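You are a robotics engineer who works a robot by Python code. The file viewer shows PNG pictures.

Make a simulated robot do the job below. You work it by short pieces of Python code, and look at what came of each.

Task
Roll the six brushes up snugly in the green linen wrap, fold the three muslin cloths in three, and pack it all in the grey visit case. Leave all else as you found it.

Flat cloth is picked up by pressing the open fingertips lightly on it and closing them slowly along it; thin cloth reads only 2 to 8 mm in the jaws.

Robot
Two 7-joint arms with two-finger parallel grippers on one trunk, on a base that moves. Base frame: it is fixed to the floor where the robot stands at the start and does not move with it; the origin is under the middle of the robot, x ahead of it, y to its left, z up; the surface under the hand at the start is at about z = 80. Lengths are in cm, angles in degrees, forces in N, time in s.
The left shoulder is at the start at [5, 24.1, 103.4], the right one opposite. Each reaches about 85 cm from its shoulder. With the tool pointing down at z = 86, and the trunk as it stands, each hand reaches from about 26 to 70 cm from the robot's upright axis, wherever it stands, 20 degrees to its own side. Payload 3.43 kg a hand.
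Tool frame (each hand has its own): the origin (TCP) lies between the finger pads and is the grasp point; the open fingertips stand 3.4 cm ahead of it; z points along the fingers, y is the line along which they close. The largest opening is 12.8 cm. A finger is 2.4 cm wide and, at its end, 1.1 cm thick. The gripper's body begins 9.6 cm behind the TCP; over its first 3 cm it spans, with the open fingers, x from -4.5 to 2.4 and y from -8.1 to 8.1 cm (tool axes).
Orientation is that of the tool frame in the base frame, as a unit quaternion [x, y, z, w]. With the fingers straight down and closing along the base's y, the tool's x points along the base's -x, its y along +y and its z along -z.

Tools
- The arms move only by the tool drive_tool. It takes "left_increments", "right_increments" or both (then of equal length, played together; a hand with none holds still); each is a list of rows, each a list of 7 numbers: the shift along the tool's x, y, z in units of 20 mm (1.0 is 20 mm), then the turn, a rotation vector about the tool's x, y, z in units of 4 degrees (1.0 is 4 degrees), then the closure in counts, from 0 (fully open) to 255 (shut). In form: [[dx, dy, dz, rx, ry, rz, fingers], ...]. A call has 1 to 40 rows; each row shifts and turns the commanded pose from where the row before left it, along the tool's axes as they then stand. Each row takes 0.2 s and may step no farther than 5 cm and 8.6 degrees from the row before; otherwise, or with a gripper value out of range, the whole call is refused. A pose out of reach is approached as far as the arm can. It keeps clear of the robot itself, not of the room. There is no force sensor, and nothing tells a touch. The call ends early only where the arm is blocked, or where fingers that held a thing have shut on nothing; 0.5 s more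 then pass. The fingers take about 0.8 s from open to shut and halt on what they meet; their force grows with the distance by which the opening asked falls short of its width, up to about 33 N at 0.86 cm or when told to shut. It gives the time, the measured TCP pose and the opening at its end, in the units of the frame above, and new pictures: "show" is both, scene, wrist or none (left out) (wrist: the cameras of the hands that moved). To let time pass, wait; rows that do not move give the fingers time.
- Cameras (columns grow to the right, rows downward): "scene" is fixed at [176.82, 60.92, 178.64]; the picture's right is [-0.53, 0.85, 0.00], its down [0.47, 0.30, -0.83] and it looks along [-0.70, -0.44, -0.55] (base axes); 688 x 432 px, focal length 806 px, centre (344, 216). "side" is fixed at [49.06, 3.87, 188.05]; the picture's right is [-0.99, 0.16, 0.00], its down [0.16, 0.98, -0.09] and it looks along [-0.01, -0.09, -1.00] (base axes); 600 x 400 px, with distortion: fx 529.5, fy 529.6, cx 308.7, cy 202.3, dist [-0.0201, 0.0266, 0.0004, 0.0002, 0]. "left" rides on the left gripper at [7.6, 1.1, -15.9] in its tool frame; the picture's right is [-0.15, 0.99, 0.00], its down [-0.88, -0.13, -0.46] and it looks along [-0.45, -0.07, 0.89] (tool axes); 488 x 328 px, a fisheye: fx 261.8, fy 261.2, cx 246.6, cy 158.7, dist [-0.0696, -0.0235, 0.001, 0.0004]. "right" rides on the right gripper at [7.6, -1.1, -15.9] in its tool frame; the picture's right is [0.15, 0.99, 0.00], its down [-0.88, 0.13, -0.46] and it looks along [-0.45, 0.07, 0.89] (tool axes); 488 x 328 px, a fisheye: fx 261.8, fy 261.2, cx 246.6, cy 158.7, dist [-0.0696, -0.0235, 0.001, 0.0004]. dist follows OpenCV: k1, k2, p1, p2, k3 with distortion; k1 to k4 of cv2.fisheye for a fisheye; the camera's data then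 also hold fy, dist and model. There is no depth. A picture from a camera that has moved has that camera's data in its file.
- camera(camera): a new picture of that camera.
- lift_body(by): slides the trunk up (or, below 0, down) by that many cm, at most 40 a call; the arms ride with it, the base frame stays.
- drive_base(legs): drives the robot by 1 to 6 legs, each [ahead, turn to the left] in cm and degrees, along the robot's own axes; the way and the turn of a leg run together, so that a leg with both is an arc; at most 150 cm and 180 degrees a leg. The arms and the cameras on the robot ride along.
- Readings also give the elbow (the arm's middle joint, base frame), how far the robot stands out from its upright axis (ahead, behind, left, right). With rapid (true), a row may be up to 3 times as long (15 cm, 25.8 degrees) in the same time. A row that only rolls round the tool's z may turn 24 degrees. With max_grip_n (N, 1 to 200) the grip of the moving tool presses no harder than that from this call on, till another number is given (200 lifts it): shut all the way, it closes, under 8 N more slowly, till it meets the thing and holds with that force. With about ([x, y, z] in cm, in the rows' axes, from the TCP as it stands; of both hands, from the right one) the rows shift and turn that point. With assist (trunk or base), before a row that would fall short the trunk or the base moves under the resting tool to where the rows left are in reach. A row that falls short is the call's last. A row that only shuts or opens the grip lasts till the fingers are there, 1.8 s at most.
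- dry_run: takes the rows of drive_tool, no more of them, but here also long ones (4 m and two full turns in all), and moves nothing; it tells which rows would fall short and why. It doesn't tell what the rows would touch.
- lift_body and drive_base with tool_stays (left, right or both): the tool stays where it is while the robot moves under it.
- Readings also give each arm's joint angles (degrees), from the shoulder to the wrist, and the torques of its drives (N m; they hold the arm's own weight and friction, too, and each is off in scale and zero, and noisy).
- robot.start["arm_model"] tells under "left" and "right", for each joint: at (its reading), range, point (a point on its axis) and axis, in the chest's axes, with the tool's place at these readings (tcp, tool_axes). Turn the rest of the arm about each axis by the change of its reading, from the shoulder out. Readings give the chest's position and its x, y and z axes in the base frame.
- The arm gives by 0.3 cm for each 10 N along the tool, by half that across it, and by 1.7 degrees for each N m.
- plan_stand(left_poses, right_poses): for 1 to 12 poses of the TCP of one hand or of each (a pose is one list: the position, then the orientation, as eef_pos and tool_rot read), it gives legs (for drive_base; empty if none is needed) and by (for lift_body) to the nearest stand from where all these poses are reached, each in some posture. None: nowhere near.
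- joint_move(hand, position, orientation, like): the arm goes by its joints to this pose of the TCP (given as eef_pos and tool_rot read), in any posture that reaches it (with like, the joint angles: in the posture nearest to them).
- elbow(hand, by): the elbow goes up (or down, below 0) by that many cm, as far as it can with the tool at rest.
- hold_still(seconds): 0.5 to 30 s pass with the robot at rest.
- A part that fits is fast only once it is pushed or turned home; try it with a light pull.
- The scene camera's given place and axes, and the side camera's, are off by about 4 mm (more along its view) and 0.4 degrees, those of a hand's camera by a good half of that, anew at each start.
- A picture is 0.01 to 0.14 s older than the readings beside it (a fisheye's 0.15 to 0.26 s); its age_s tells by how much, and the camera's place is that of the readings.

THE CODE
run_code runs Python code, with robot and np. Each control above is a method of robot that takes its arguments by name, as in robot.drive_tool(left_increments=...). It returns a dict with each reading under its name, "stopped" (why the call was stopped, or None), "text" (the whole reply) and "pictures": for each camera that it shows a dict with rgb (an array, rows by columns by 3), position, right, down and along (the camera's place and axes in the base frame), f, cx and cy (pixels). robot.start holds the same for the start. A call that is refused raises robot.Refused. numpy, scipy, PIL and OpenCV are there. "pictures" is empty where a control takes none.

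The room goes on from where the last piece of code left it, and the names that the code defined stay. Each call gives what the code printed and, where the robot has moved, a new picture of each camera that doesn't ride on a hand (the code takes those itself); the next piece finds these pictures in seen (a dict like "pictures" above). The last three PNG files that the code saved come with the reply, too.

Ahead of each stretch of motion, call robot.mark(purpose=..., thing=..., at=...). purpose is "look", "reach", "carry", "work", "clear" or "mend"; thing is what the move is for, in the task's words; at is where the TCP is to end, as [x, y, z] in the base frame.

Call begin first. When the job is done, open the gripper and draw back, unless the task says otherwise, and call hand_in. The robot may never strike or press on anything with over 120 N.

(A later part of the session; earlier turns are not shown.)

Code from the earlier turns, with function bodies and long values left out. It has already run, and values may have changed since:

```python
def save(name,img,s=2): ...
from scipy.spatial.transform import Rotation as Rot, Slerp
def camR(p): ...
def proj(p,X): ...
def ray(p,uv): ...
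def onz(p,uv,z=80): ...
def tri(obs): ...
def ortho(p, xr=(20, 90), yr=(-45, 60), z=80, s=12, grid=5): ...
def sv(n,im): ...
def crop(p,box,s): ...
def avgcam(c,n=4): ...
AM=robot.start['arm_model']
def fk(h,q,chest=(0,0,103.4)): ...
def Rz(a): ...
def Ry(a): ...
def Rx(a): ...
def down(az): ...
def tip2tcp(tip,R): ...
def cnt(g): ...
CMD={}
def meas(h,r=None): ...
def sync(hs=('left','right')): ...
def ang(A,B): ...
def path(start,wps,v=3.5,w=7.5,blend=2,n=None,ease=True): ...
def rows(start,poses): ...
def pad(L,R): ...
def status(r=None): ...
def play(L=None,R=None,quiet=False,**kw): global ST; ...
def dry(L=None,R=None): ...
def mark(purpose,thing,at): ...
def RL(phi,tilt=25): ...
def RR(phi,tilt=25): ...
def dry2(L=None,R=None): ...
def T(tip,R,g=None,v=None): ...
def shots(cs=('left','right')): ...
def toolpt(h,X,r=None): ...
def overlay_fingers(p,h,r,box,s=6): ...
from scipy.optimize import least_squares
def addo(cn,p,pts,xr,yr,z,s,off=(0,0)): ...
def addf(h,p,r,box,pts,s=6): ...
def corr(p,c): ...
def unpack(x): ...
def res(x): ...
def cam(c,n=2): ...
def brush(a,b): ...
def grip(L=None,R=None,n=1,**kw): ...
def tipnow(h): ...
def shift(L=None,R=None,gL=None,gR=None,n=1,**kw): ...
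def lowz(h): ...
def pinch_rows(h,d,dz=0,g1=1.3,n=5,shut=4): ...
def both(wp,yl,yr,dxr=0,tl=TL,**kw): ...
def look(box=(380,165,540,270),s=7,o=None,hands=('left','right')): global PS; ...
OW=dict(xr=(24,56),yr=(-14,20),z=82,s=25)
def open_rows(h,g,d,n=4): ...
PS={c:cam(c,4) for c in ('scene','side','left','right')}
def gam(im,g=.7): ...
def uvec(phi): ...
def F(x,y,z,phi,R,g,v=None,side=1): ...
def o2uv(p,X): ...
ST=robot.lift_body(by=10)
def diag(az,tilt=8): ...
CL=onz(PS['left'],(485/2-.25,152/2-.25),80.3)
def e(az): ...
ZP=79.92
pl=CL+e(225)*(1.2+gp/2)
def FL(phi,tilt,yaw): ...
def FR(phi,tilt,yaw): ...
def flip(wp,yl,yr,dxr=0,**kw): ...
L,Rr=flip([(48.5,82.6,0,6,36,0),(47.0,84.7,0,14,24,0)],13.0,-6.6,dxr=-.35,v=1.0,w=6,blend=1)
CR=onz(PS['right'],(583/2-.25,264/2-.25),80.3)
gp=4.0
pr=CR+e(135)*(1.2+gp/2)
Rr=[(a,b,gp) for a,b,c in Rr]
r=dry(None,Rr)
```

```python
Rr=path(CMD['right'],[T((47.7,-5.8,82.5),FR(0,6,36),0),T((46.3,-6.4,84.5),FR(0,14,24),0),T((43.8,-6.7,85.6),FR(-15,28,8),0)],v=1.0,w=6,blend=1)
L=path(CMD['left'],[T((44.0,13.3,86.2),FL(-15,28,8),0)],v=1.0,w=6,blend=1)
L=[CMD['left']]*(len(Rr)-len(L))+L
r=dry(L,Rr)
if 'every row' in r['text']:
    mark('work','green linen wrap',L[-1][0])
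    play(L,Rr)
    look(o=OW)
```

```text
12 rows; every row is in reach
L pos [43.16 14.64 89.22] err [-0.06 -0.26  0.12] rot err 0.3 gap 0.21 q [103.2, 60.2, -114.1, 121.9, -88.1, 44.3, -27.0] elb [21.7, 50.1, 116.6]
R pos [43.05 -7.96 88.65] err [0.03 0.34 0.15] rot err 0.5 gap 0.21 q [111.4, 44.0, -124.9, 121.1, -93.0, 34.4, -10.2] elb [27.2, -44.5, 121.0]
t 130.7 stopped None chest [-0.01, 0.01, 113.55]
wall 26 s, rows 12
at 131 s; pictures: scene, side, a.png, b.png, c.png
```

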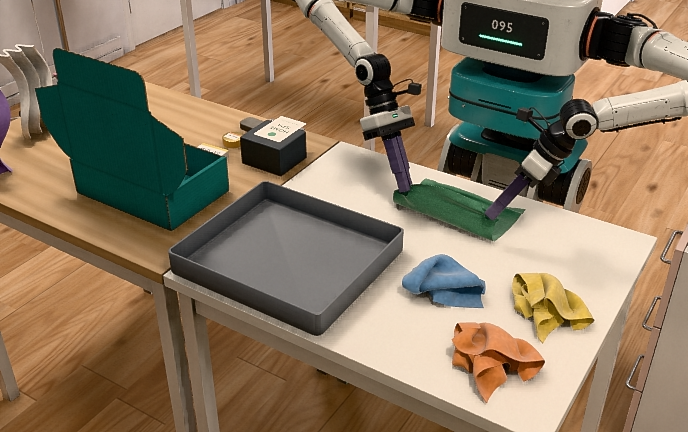

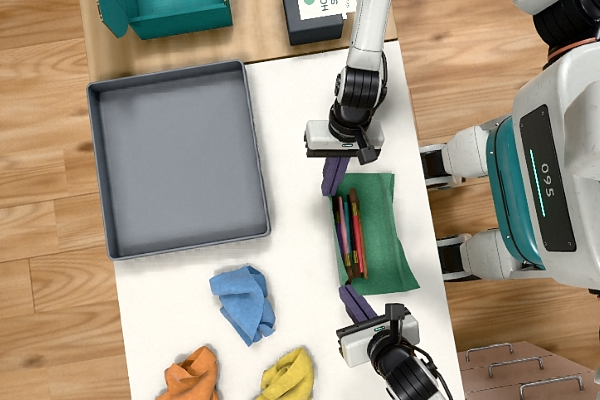

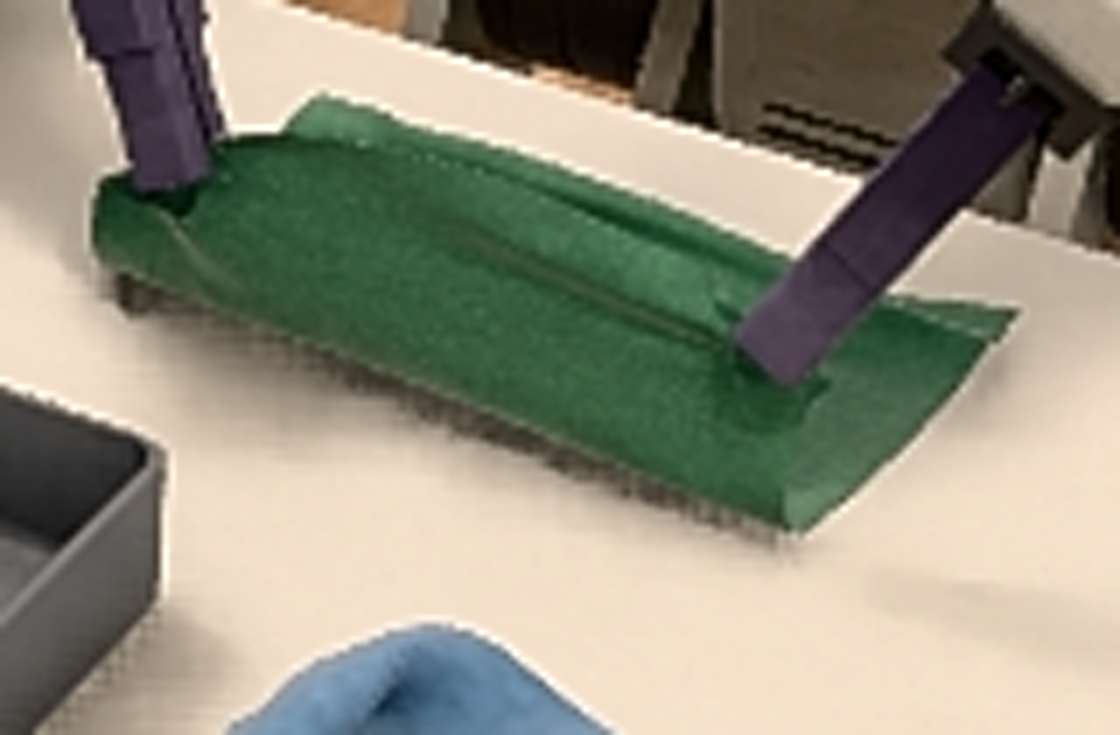

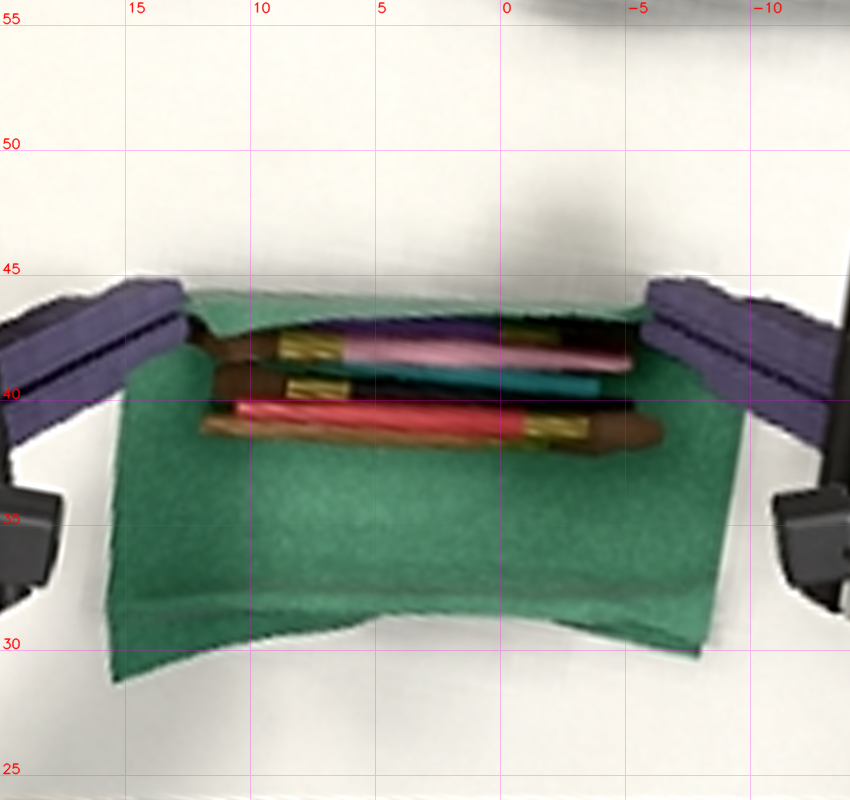

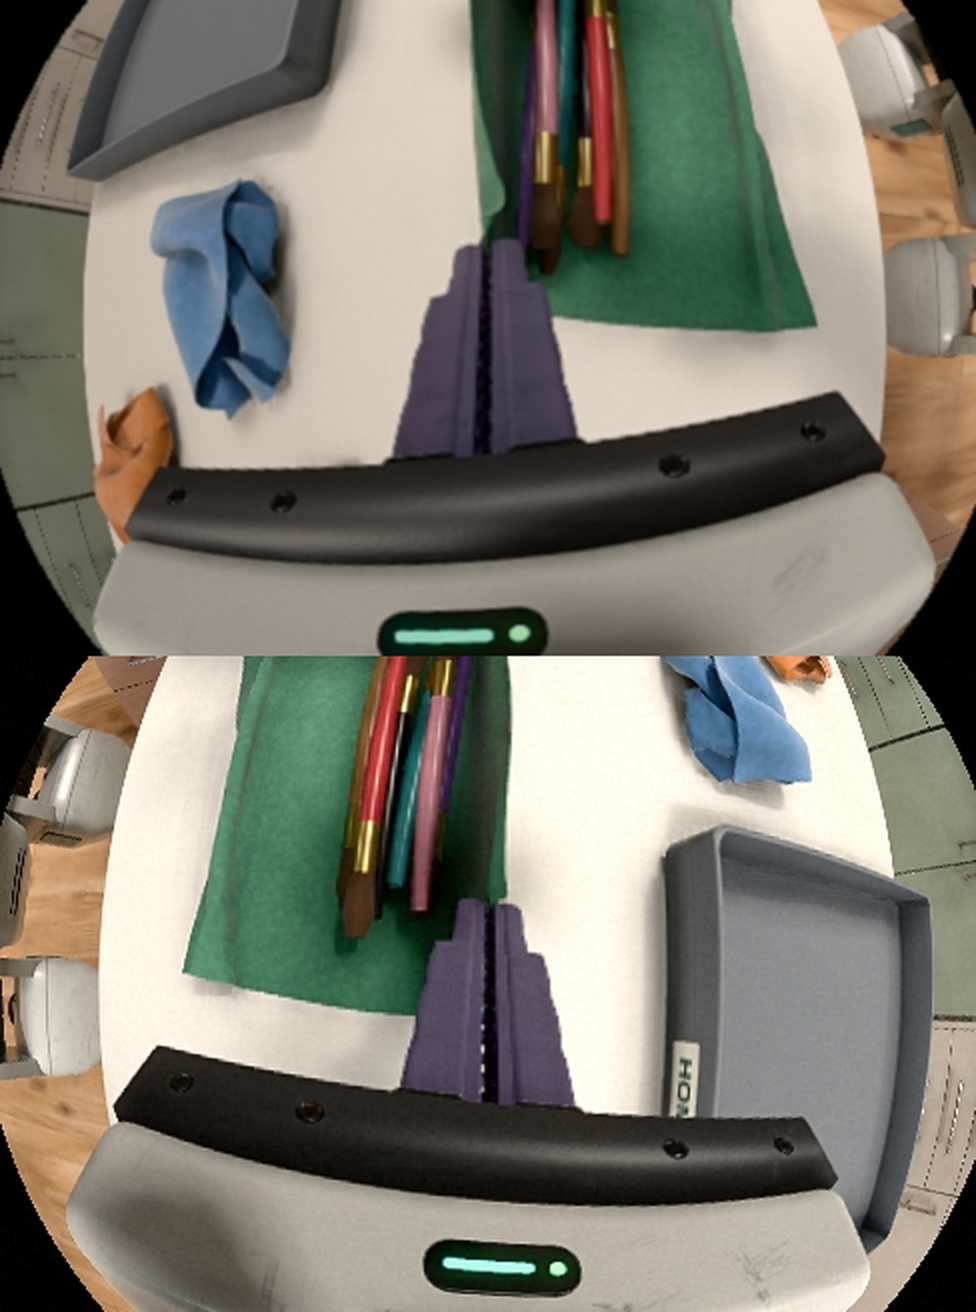

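```python
L=path(CMD['left'],[T((41.8,13.05,85.5),FL(-35,33,2),0),T((39.8,12.95,84.0),FL(-55,35,0),0)],v=.8,w=5,blend=1)
Rr=path(CMD['right'],[T((41.8,-6.4,85.1),FR(-35,33,2),0),T((39.9,-6.3,84.1),FR(-55,35,0),0)],v=.8,w=5,blend=1,n=len(L))
r=dry(L,Rr)
if 'every row' in r['text']:
    mark('work','green linen wrap',L[-1][0])
    play(L,Rr)
    look(o=OW)
```

```text
11 rows; every row is in reach
L pos [37.53 14.79 85.68] err [ 0.01 -0.11  0.08] rot err 0.3 gap 0.21 q [-13.8, 66.1, -25.1, 141.4, -164.0, 28.2, -35.5] elb [3.6, 52.1, 100.1]
R pos [37.72 -8.14 85.81] err [0.1  0.11 0.11] rot err 0.4 gap 0.21 q [-6.8, 43.9, -31.9, 141.8, -163.7, 46.1, -50.2] elb [4.0, -44.9, 90.3]
t 134.4 stopped None chest [0.02, -0.01, 113.44]
wall 36 s, rows 11
at 135 s; pictures: scene, side, a.png, b.png, c.png
```

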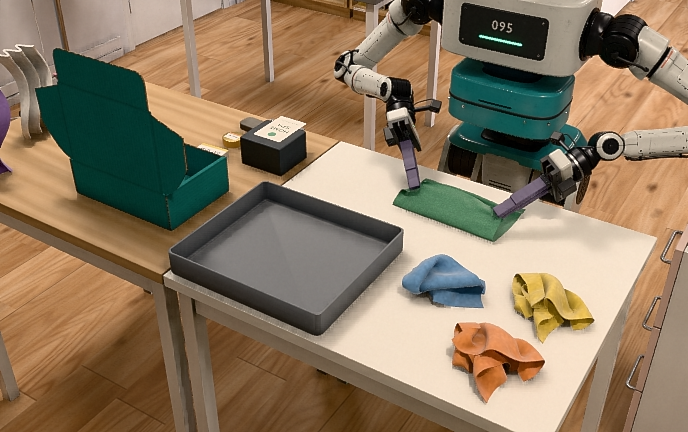

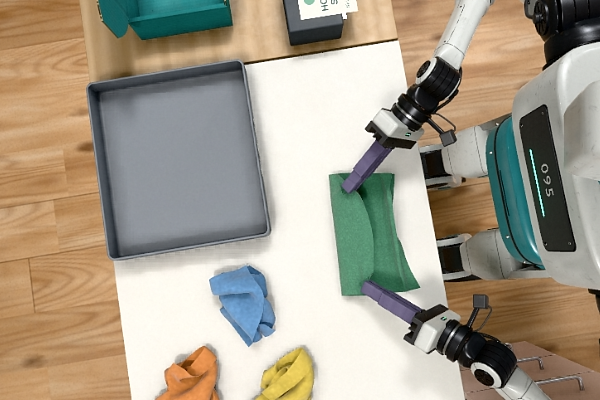

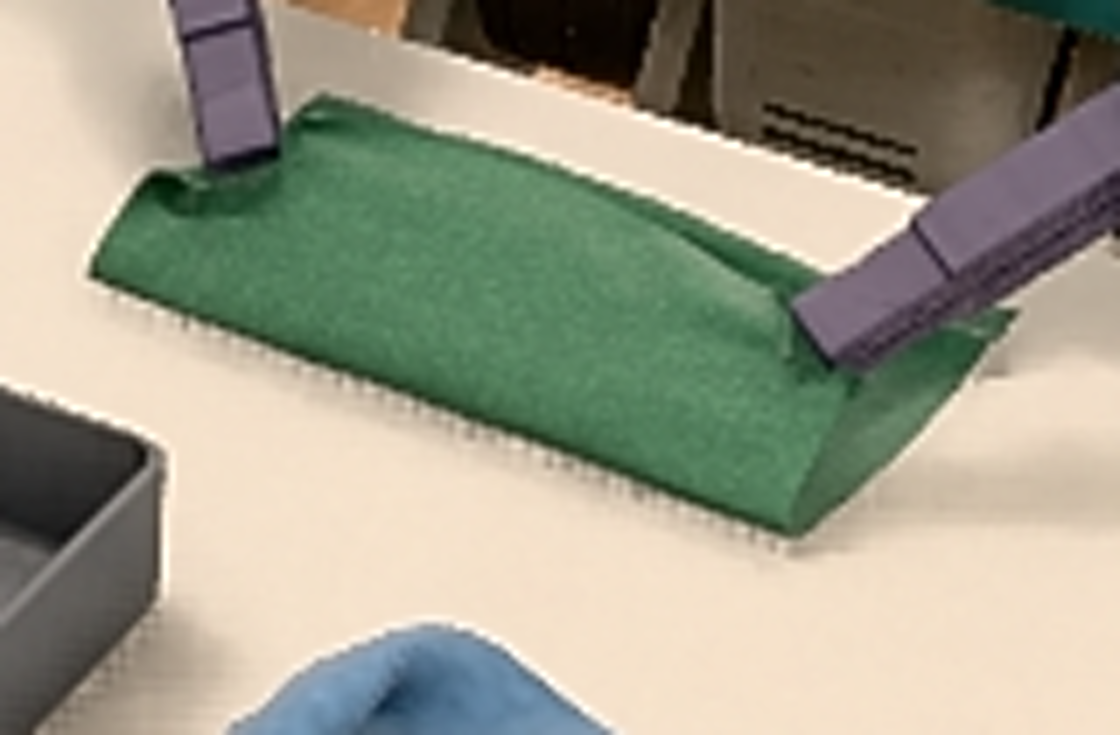

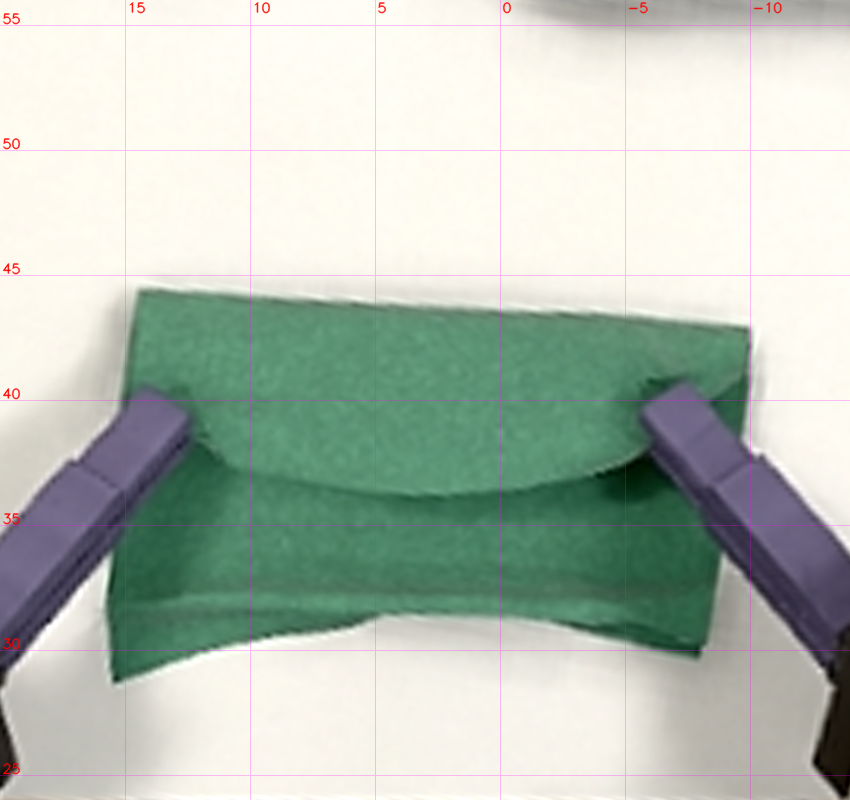

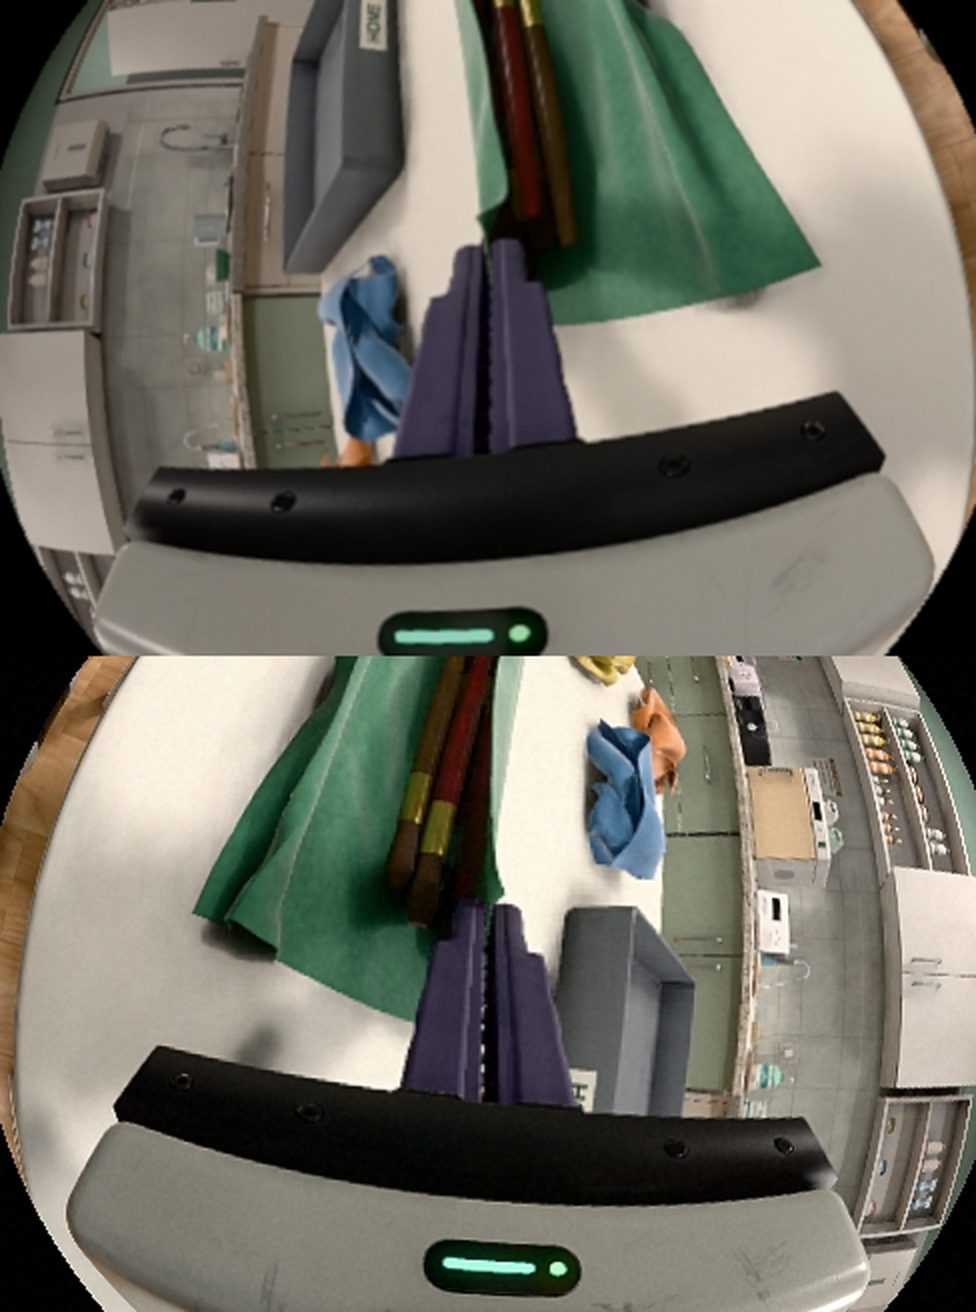

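```python
p,Rm,g0=CMD['right']; up=uvec(-55); print(up)
t=tipnow('right')
Rr=[(p+up*.5,Rm,2.2),(p+up*1.0-Rm[:,2]*.1,Rm,2.2)]
Rr+=path((Rr[-1][0],Rm,2.2),[T(t+up*1.0-Rm[:,2]*4,Rm,2.2,1.2),T((39.5,-9,89),FR(-20,30,0),6.5)],blend=1.5,w=6)
r=dry(None,Rr)
if 'every row' in r['text']:
    mark('clear','green linen wrap',Rr[-1][0])
    play(None,Rr)
    look(o=OW)
```

```text
[0.57357644 0.         0.81915204]
13 rows; right hand would fall short: row 4, 5, 6, 7 (row 4: joint 4 at its end (1 is at the shoulder); short by 0.5 cm and 0.0 degrees; another posture of the arm reaches the last pose; with assist the robot looks for a place from which the rows are in reach)
at 136 s; pictures: scene, side
```

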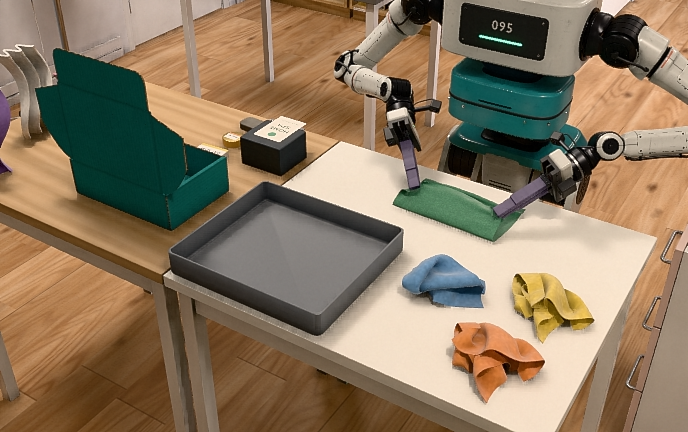

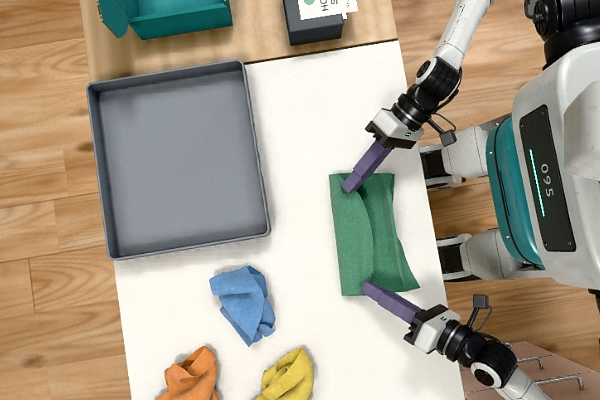

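```python
Rr=[(p+up*.5,Rm,2.2),(p+up*1.0-Rm[:,2]*.1,Rm,2.2)]
Rr+=path((Rr[-1][0],Rm,2.2),[T(t+up*1.0+[-1.0,-4,.6],FR(-45,35,0),2.2,1.2),T((40.5,-10,89),FR(-15,30,0),6.5)],blend=1.5,w=5)
r=dry(None,Rr)
if 'every row' in r['text']:
    mark('clear','green linen wrap',Rr[-1][0])
    play(None,Rr)
    look(o=OW)
```

```text
13 rows; every row is in reach
L pos [37.51 14.82 85.68] err [-0.01 -0.08  0.08] rot err 0.1 gap 0.21 q [-13.8, 66.3, -25.2, 141.4, -163.9, 28.2, -35.3] elb [3.6, 52.2, 100.2]
R pos [ 39.77 -11.65  91.94] err [0.03 0.05 0.1 ] rot err 0.5 gap 6.3 q [35.0, 40.9, -28.4, 129.5, -109.1, 93.2, -34.2] elb [20.3, -43.7, 94.7]
t 139.0 stopped None chest [0.01, -0.0, 113.45]
wall 23 s, rows 13
at 139 s; pictures: scene, side, a.png, b.png, c.png
```

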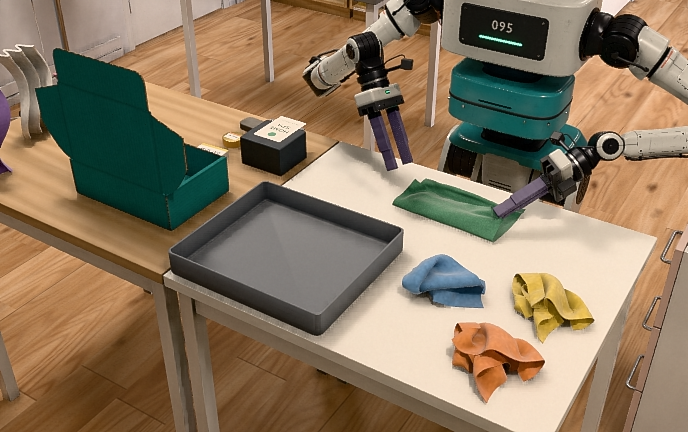

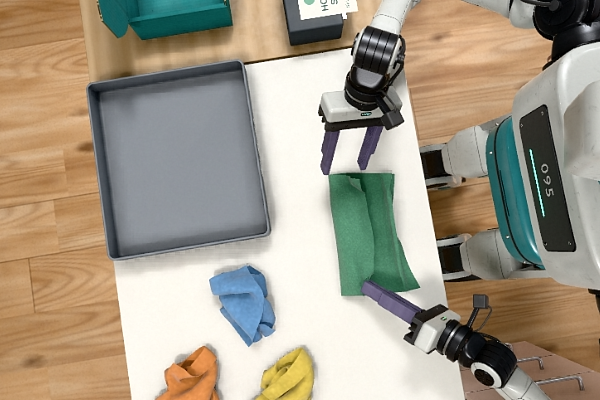

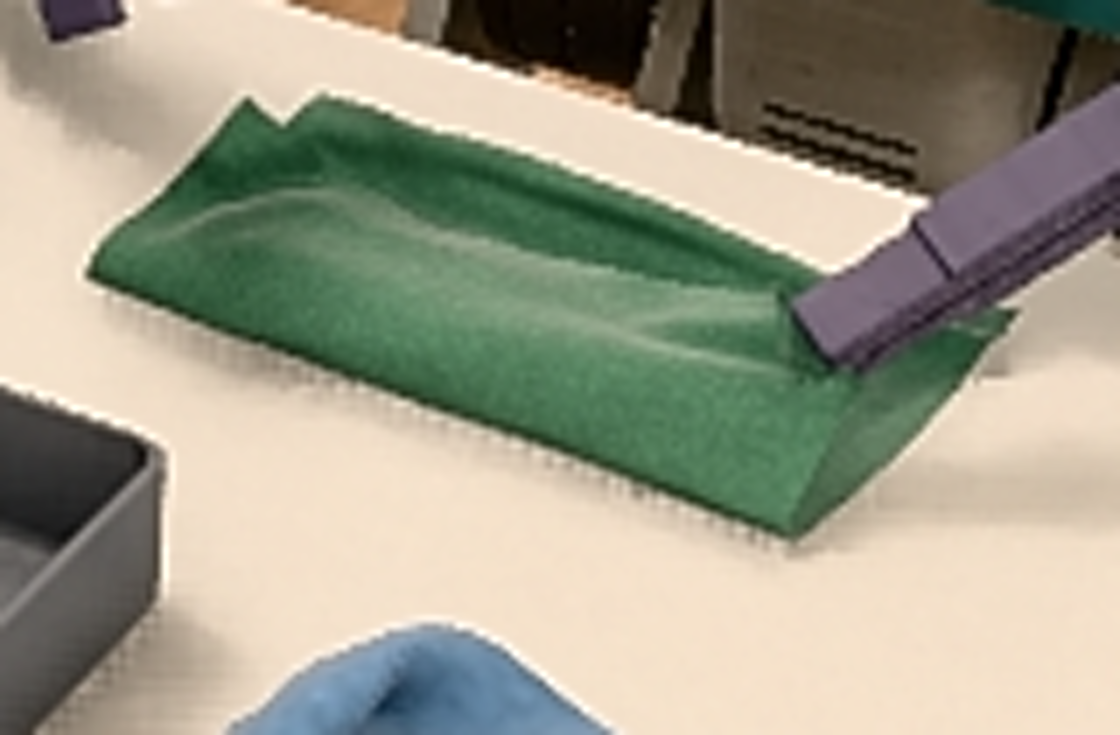

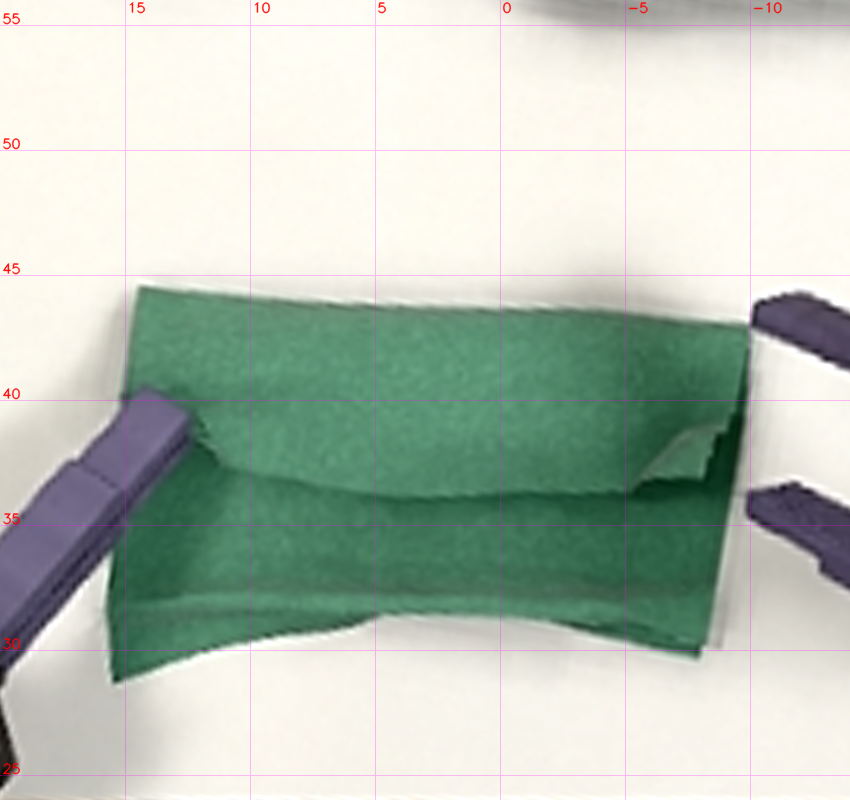

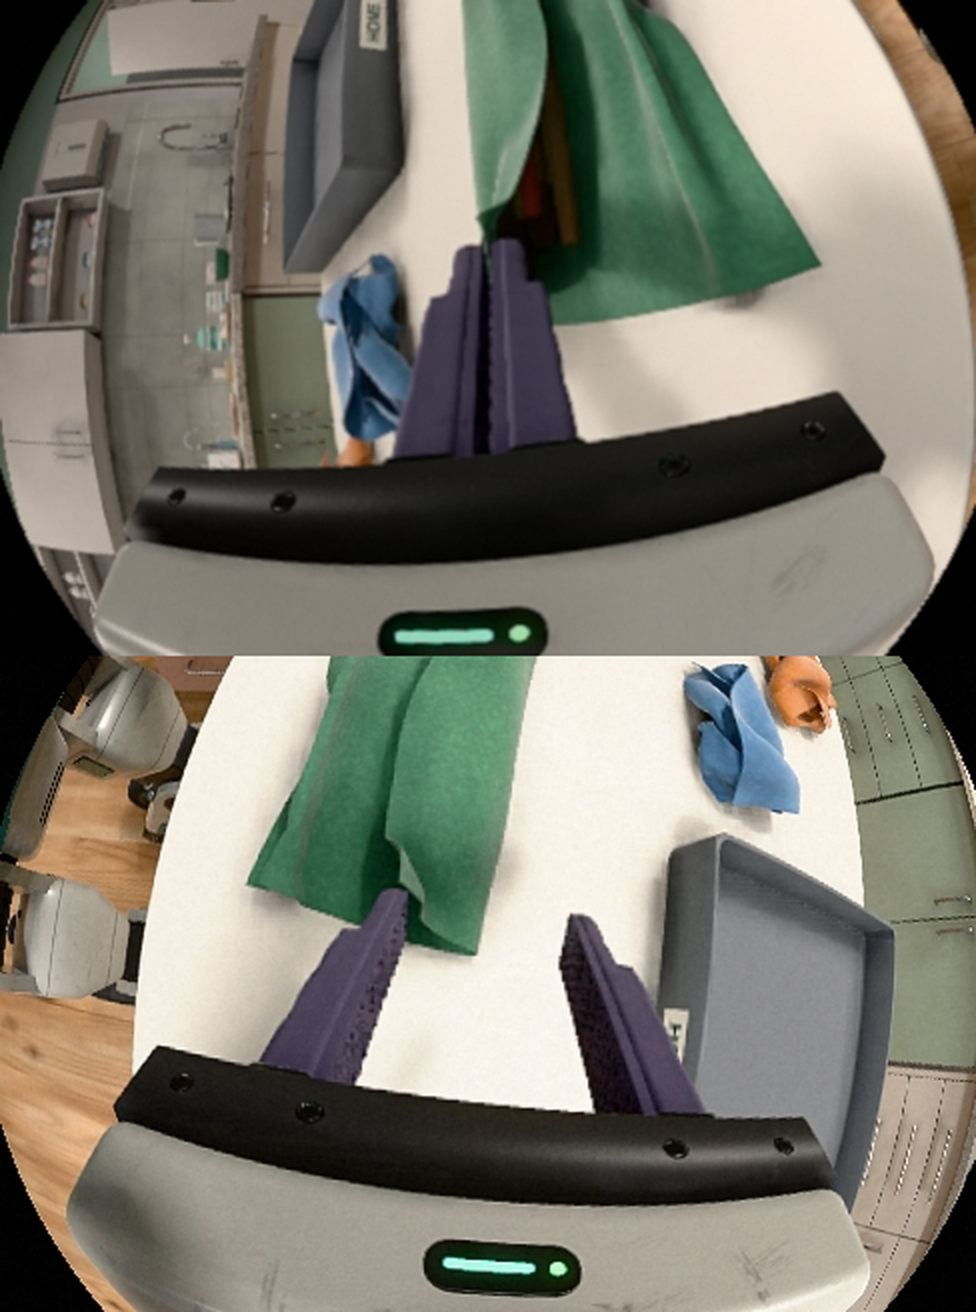

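```python
p,Rm,g0=CMD['left']; t=tipnow('left')
L=[(p+up*.5,Rm,2.2),(p+up*1.0-Rm[:,2]*.1,Rm,2.2)]
L+=path((L[-1][0],Rm,2.2),[T(t+up*1.0+[-1.0,4,.6],FL(-45,35,0),2.2,1.2),T((40.5,14,89),FL(-15,30,0),7.5)],blend=1.5,w=5)
r=dry(L)
if 'every row' in r['text']:
    mark('clear','green linen wrap',L[-1][0])
    play(L)
    for h in ('right','left'):
        by=119-ST[h+'_elbow'][2]
        if by>3:
            ST=robot.elbow(hand=h,by=by); print(ST['stopped'])
    status()
    look(o=OW)
```

```text
13 rows; every row is in reach
L pos [39.7  15.67 91.9 ] err [-0.04 -0.03  0.06] rot err 0.4 gap 7.5 q [36.0, 55.4, -30.8, 129.4, -100.0, 81.8, -38.2] elb [17.2, 49.1, 99.6]
R pos [ 39.76 -11.65  91.93] err [0.02 0.05 0.09] rot err 0.5 gap 6.3 q [34.8, 40.9, -28.3, 129.6, -109.4, 93.0, -34.3] elb [20.2, -43.7, 94.8]
t 142.1 stopped None chest [-0.01, 0.01, 113.49]
wall 13 s, rows 13
None
None
L pos [39.7  15.61 91.91] err [-0.04 -0.09  0.07] rot err 0.4 gap 7.5 q [116.5, 65.9, -124.1, 129.6, -83.3, 42.7, -36.6] elb [18.2, 51.7, 118.8]
R pos [ 39.81 -11.58  91.93] err [0.07 0.12 0.09] rot err 0.6 gap 6.3 q [110.4, 58.7, -117.0, 129.4, -89.0, 43.1, -25.9] elb [21.9, -49.7, 118.8]
t 147.1 stopped None chest [0.0, -0.0, 113.5]
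at 147 s; pictures: scene, side, a.png, b.png, c.png
```

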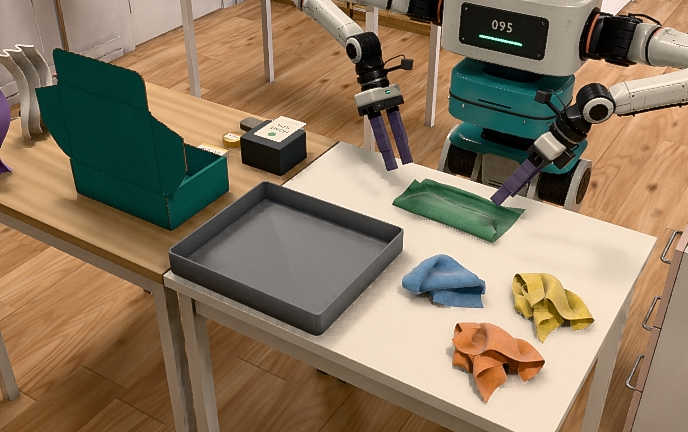

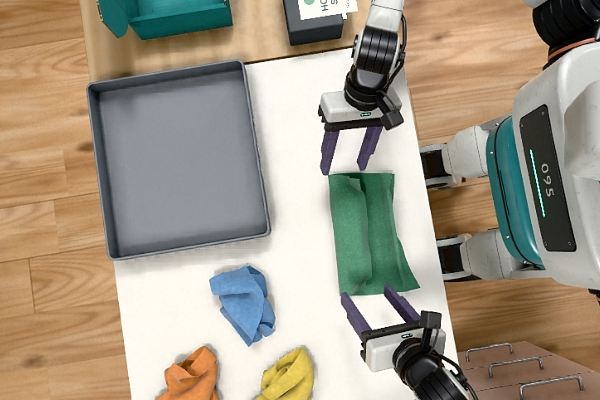

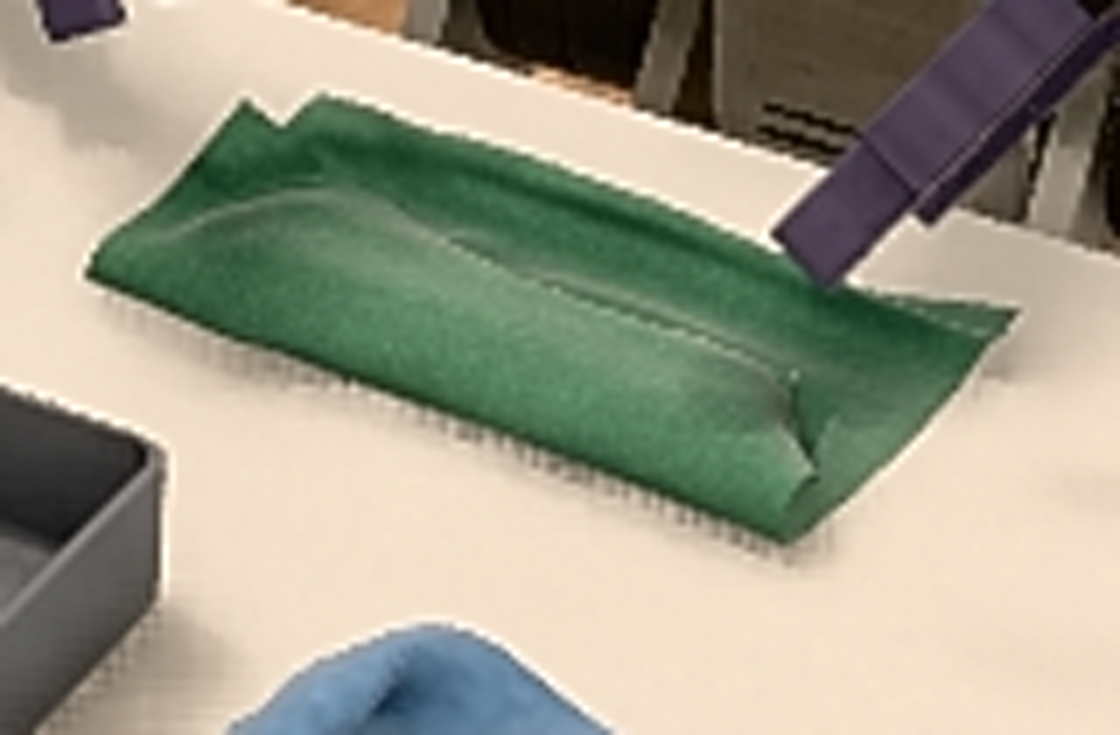

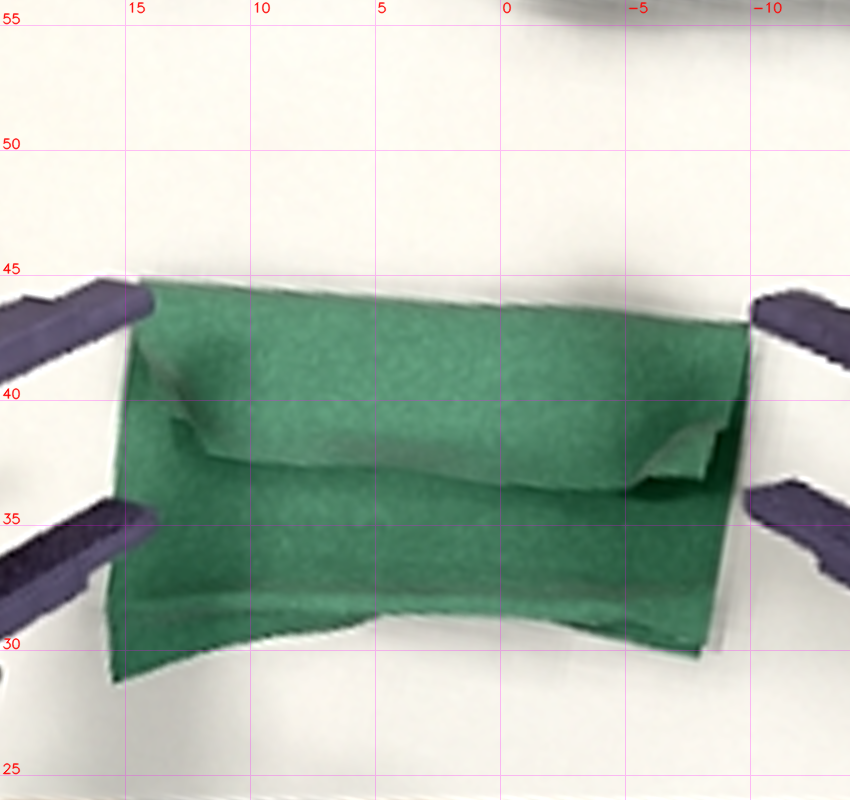

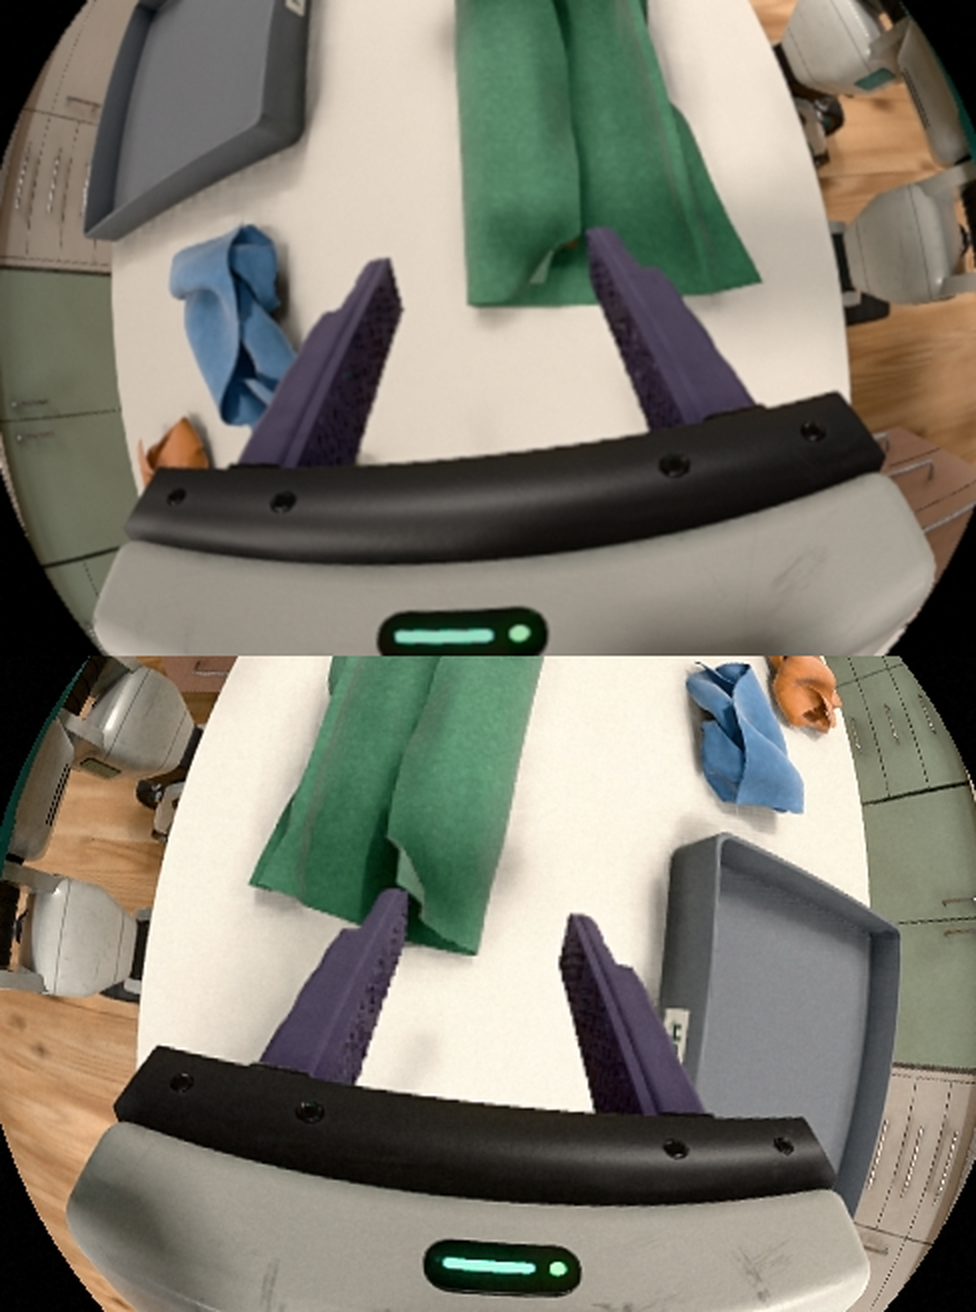

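```python
def on_x(p,uv,fx):
    d=ray(p,uv)[0]; o=np.asarray(p['position']); X=o
    x=fx(0)
    for i in range(5):
        X=o+d*(x-o[0])/d[0]; x=fx(X[1])
    return X
edge=lambda y: np.interp(y,[-5,-2,2,5,10],[36.5,36.5,37.0,37.3,37.5])
for u,v in[(460,243),(545,280),(660,318),(780,366)]:
    print(on_x(PS['scene'],(380+(u+.5)/7-.5,165+(v+.5)/7-.5),edge).round(2))
def ik(h,p,R,chest,ez,q0):
    rg=np.array(AM[h]['range'])
    def f(q):
        a,B,pts=fk(h,q,chest)
        return np.r_[a-p,np.degrees(Rot.from_matrix(R.T@B).as_rotvec())*.5,(pts[3][2]-ez)*.02]
    s=least_squares(f,np.clip(q0,rg[:,0]+1,rg[:,1]-1),bounds=(rg[:,0],rg[:,1]))
    return s.x,np.linalg.norm(s.fun[:6]),fk(h,s.x,chest)[2][3]
for ch in (103.4,113.4):
  for x in (41,45):
    q=np.array(ST['right_joint angles']); out=[]
    for ph in (45,20,0,-20,-35,-45,-55):
        R=RR(ph,22); pp=tip2tcp((x,-1.7,84),R)
        q,er,el=ik('right',pp,R,np.array([0,0,ch]),ch+5,q); out.append('%d: e%.1f q4 %d q5 %d q6 %d ez %d'%(ph,er,q[3],q[4],q[5],el[2]))
    print(ch,x,' | '.join(out))
```

```text
[36.73 -0.13 81.83]
[37.1   3.04 81.72]
[37.38  7.11 81.87]
[37.5  11.23 81.6 ]
103.4 41 45: e0.0 q4 58 q5 -22 q6 94 ez 108 | 20: e0.0 q4 88 q5 -52 q6 78 ez 108 | 0: e0.0 q4 109 q5 -74 q6 69 ez 108 | -20: e0.0 q4 128 q5 -100 q6 65 ez 108 | -35: e0.0 q4 139 q5 -124 q6 68 ez 108 | -45: e0.5 q4 143 q5 -140 q6 73 ez 108 | -55: e2.2 q4 143 q5 -156 q6 80 ez 108
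103.4 45 45: e0.0 q4 37 q5 -4 q6 103 ez 108 | 20: e0.0 q4 76 q5 -50 q6 81 ez 108 | 0: e0.0 q4 100 q5 -71 q6 70 ez 108 | -20: e0.0 q4 119 q5 -97 q6 63 ez 108 | -35: e0.0 q4 132 q5 -122 q6 63 ez 108 | -45: e0.0 q4 138 q5 -140 q6 67 ez 108 | -55: e0.0 q4 142 q5 -158 q6 73 ez 108
113.4 41 45: e0.0 q4 53 q5 0 q6 86 ez 117 | 20: e0.0 q4 88 q5 -45 q6 61 ez 118 | 0: e0.0 q4 109 q5 -78 q6 50 ez 118 | -20: e0.0 q4 127 q5 -118 q6 49 ez 118 | -35: e0.0 q4 136 q5 -149 q6 58 ez 118 | -45: e0.4 q4 139 q5 -163 q6 70 ez 115 | -55: e1.9 q4 139 q5 -163 q6 79 ez 125
113.4 45 45: e0.0 q4 28 q5 0 q6 100 ez 111 | 20: e0.0 q4 76 q5 -39 q6 65 ez 118 | 0: e0.0 q4 100 q5 -72 q6 51 ez 118 | -20: e0.0 q4 119 q5 -112 q6 46 ez 118 | -35: e0.0 q4 129 q5 -145 q6 52 ez 118 | -45: e0.0 q4 132 q5 -163 q6 61 ez 118 | -55: e2.6 q4 133 q5 -163 q6 71 ez 126
at 147 s; pictures: none, as the robot has not moved
```

```python
TR=22
def nvec(phi): return np.array([np.sin(np.radians(phi)),0,np.cos(np.radians(phi))])
def GL(phi,yaw=0): return Rz(yaw)@RL(phi,TR)
def GR(phi,yaw=0): return Rz(yaw)@RR(phi,TR)
g=7.2; YL,YR=7.3,-1.7
xL=37.45+g/2; xR=37.0+g/2
L=path(CMD['left'],[T((xL,YL,89.3),GL(0,-2.7),g)],v=3)
Rr=path(CMD['right'],[T((xR,YR,89.3),GR(0,-2.7),g)],v=3)
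r=dry(L,Rr)
if 'every row' in r['text']:
    mark('reach','green linen wrap with the brushes',tip2tcp((xL,YL,81),GL(0)))
    play(L,Rr,quiet=True)
    ST=robot.lift_body(by=-5.5); sync()
    L=path(CMD['left'],[T((xL,YL,81.0),GL(0,-2.7),g)],v=.8,blend=1)
    Rr=path(CMD['right'],[T((xR,YR,80.95),GR(0,-2.7),g)],v=.8,blend=1)
    play(L,Rr)
    look(o=OW)
```

```text
5 rows; every row is in reach
L pos [41.15  8.53 84.16] err [ 0.04 -0.04  0.01] rot err 0.2 gap 7.2 q [112.1, 39.3, -120.4, 112.5, -67.3, 50.1, -32.1] elb [28.6, 42.4, 116.4]
R pos [40.54 -2.97 84.07] err [-0.    0.   -0.03] rot err 0.5 gap 6.99 q [106.9, 31.8, -113.2, 112.1, -75.9, 50.9, -13.8] elb [31.4, -38.9, 115.1]
t 151.2 stopped None chest [-0.0, -0.01, 107.87]
wall 8 s, rows 5
at 151 s; pictures: scene, side, a.png, b.png, c.png
```

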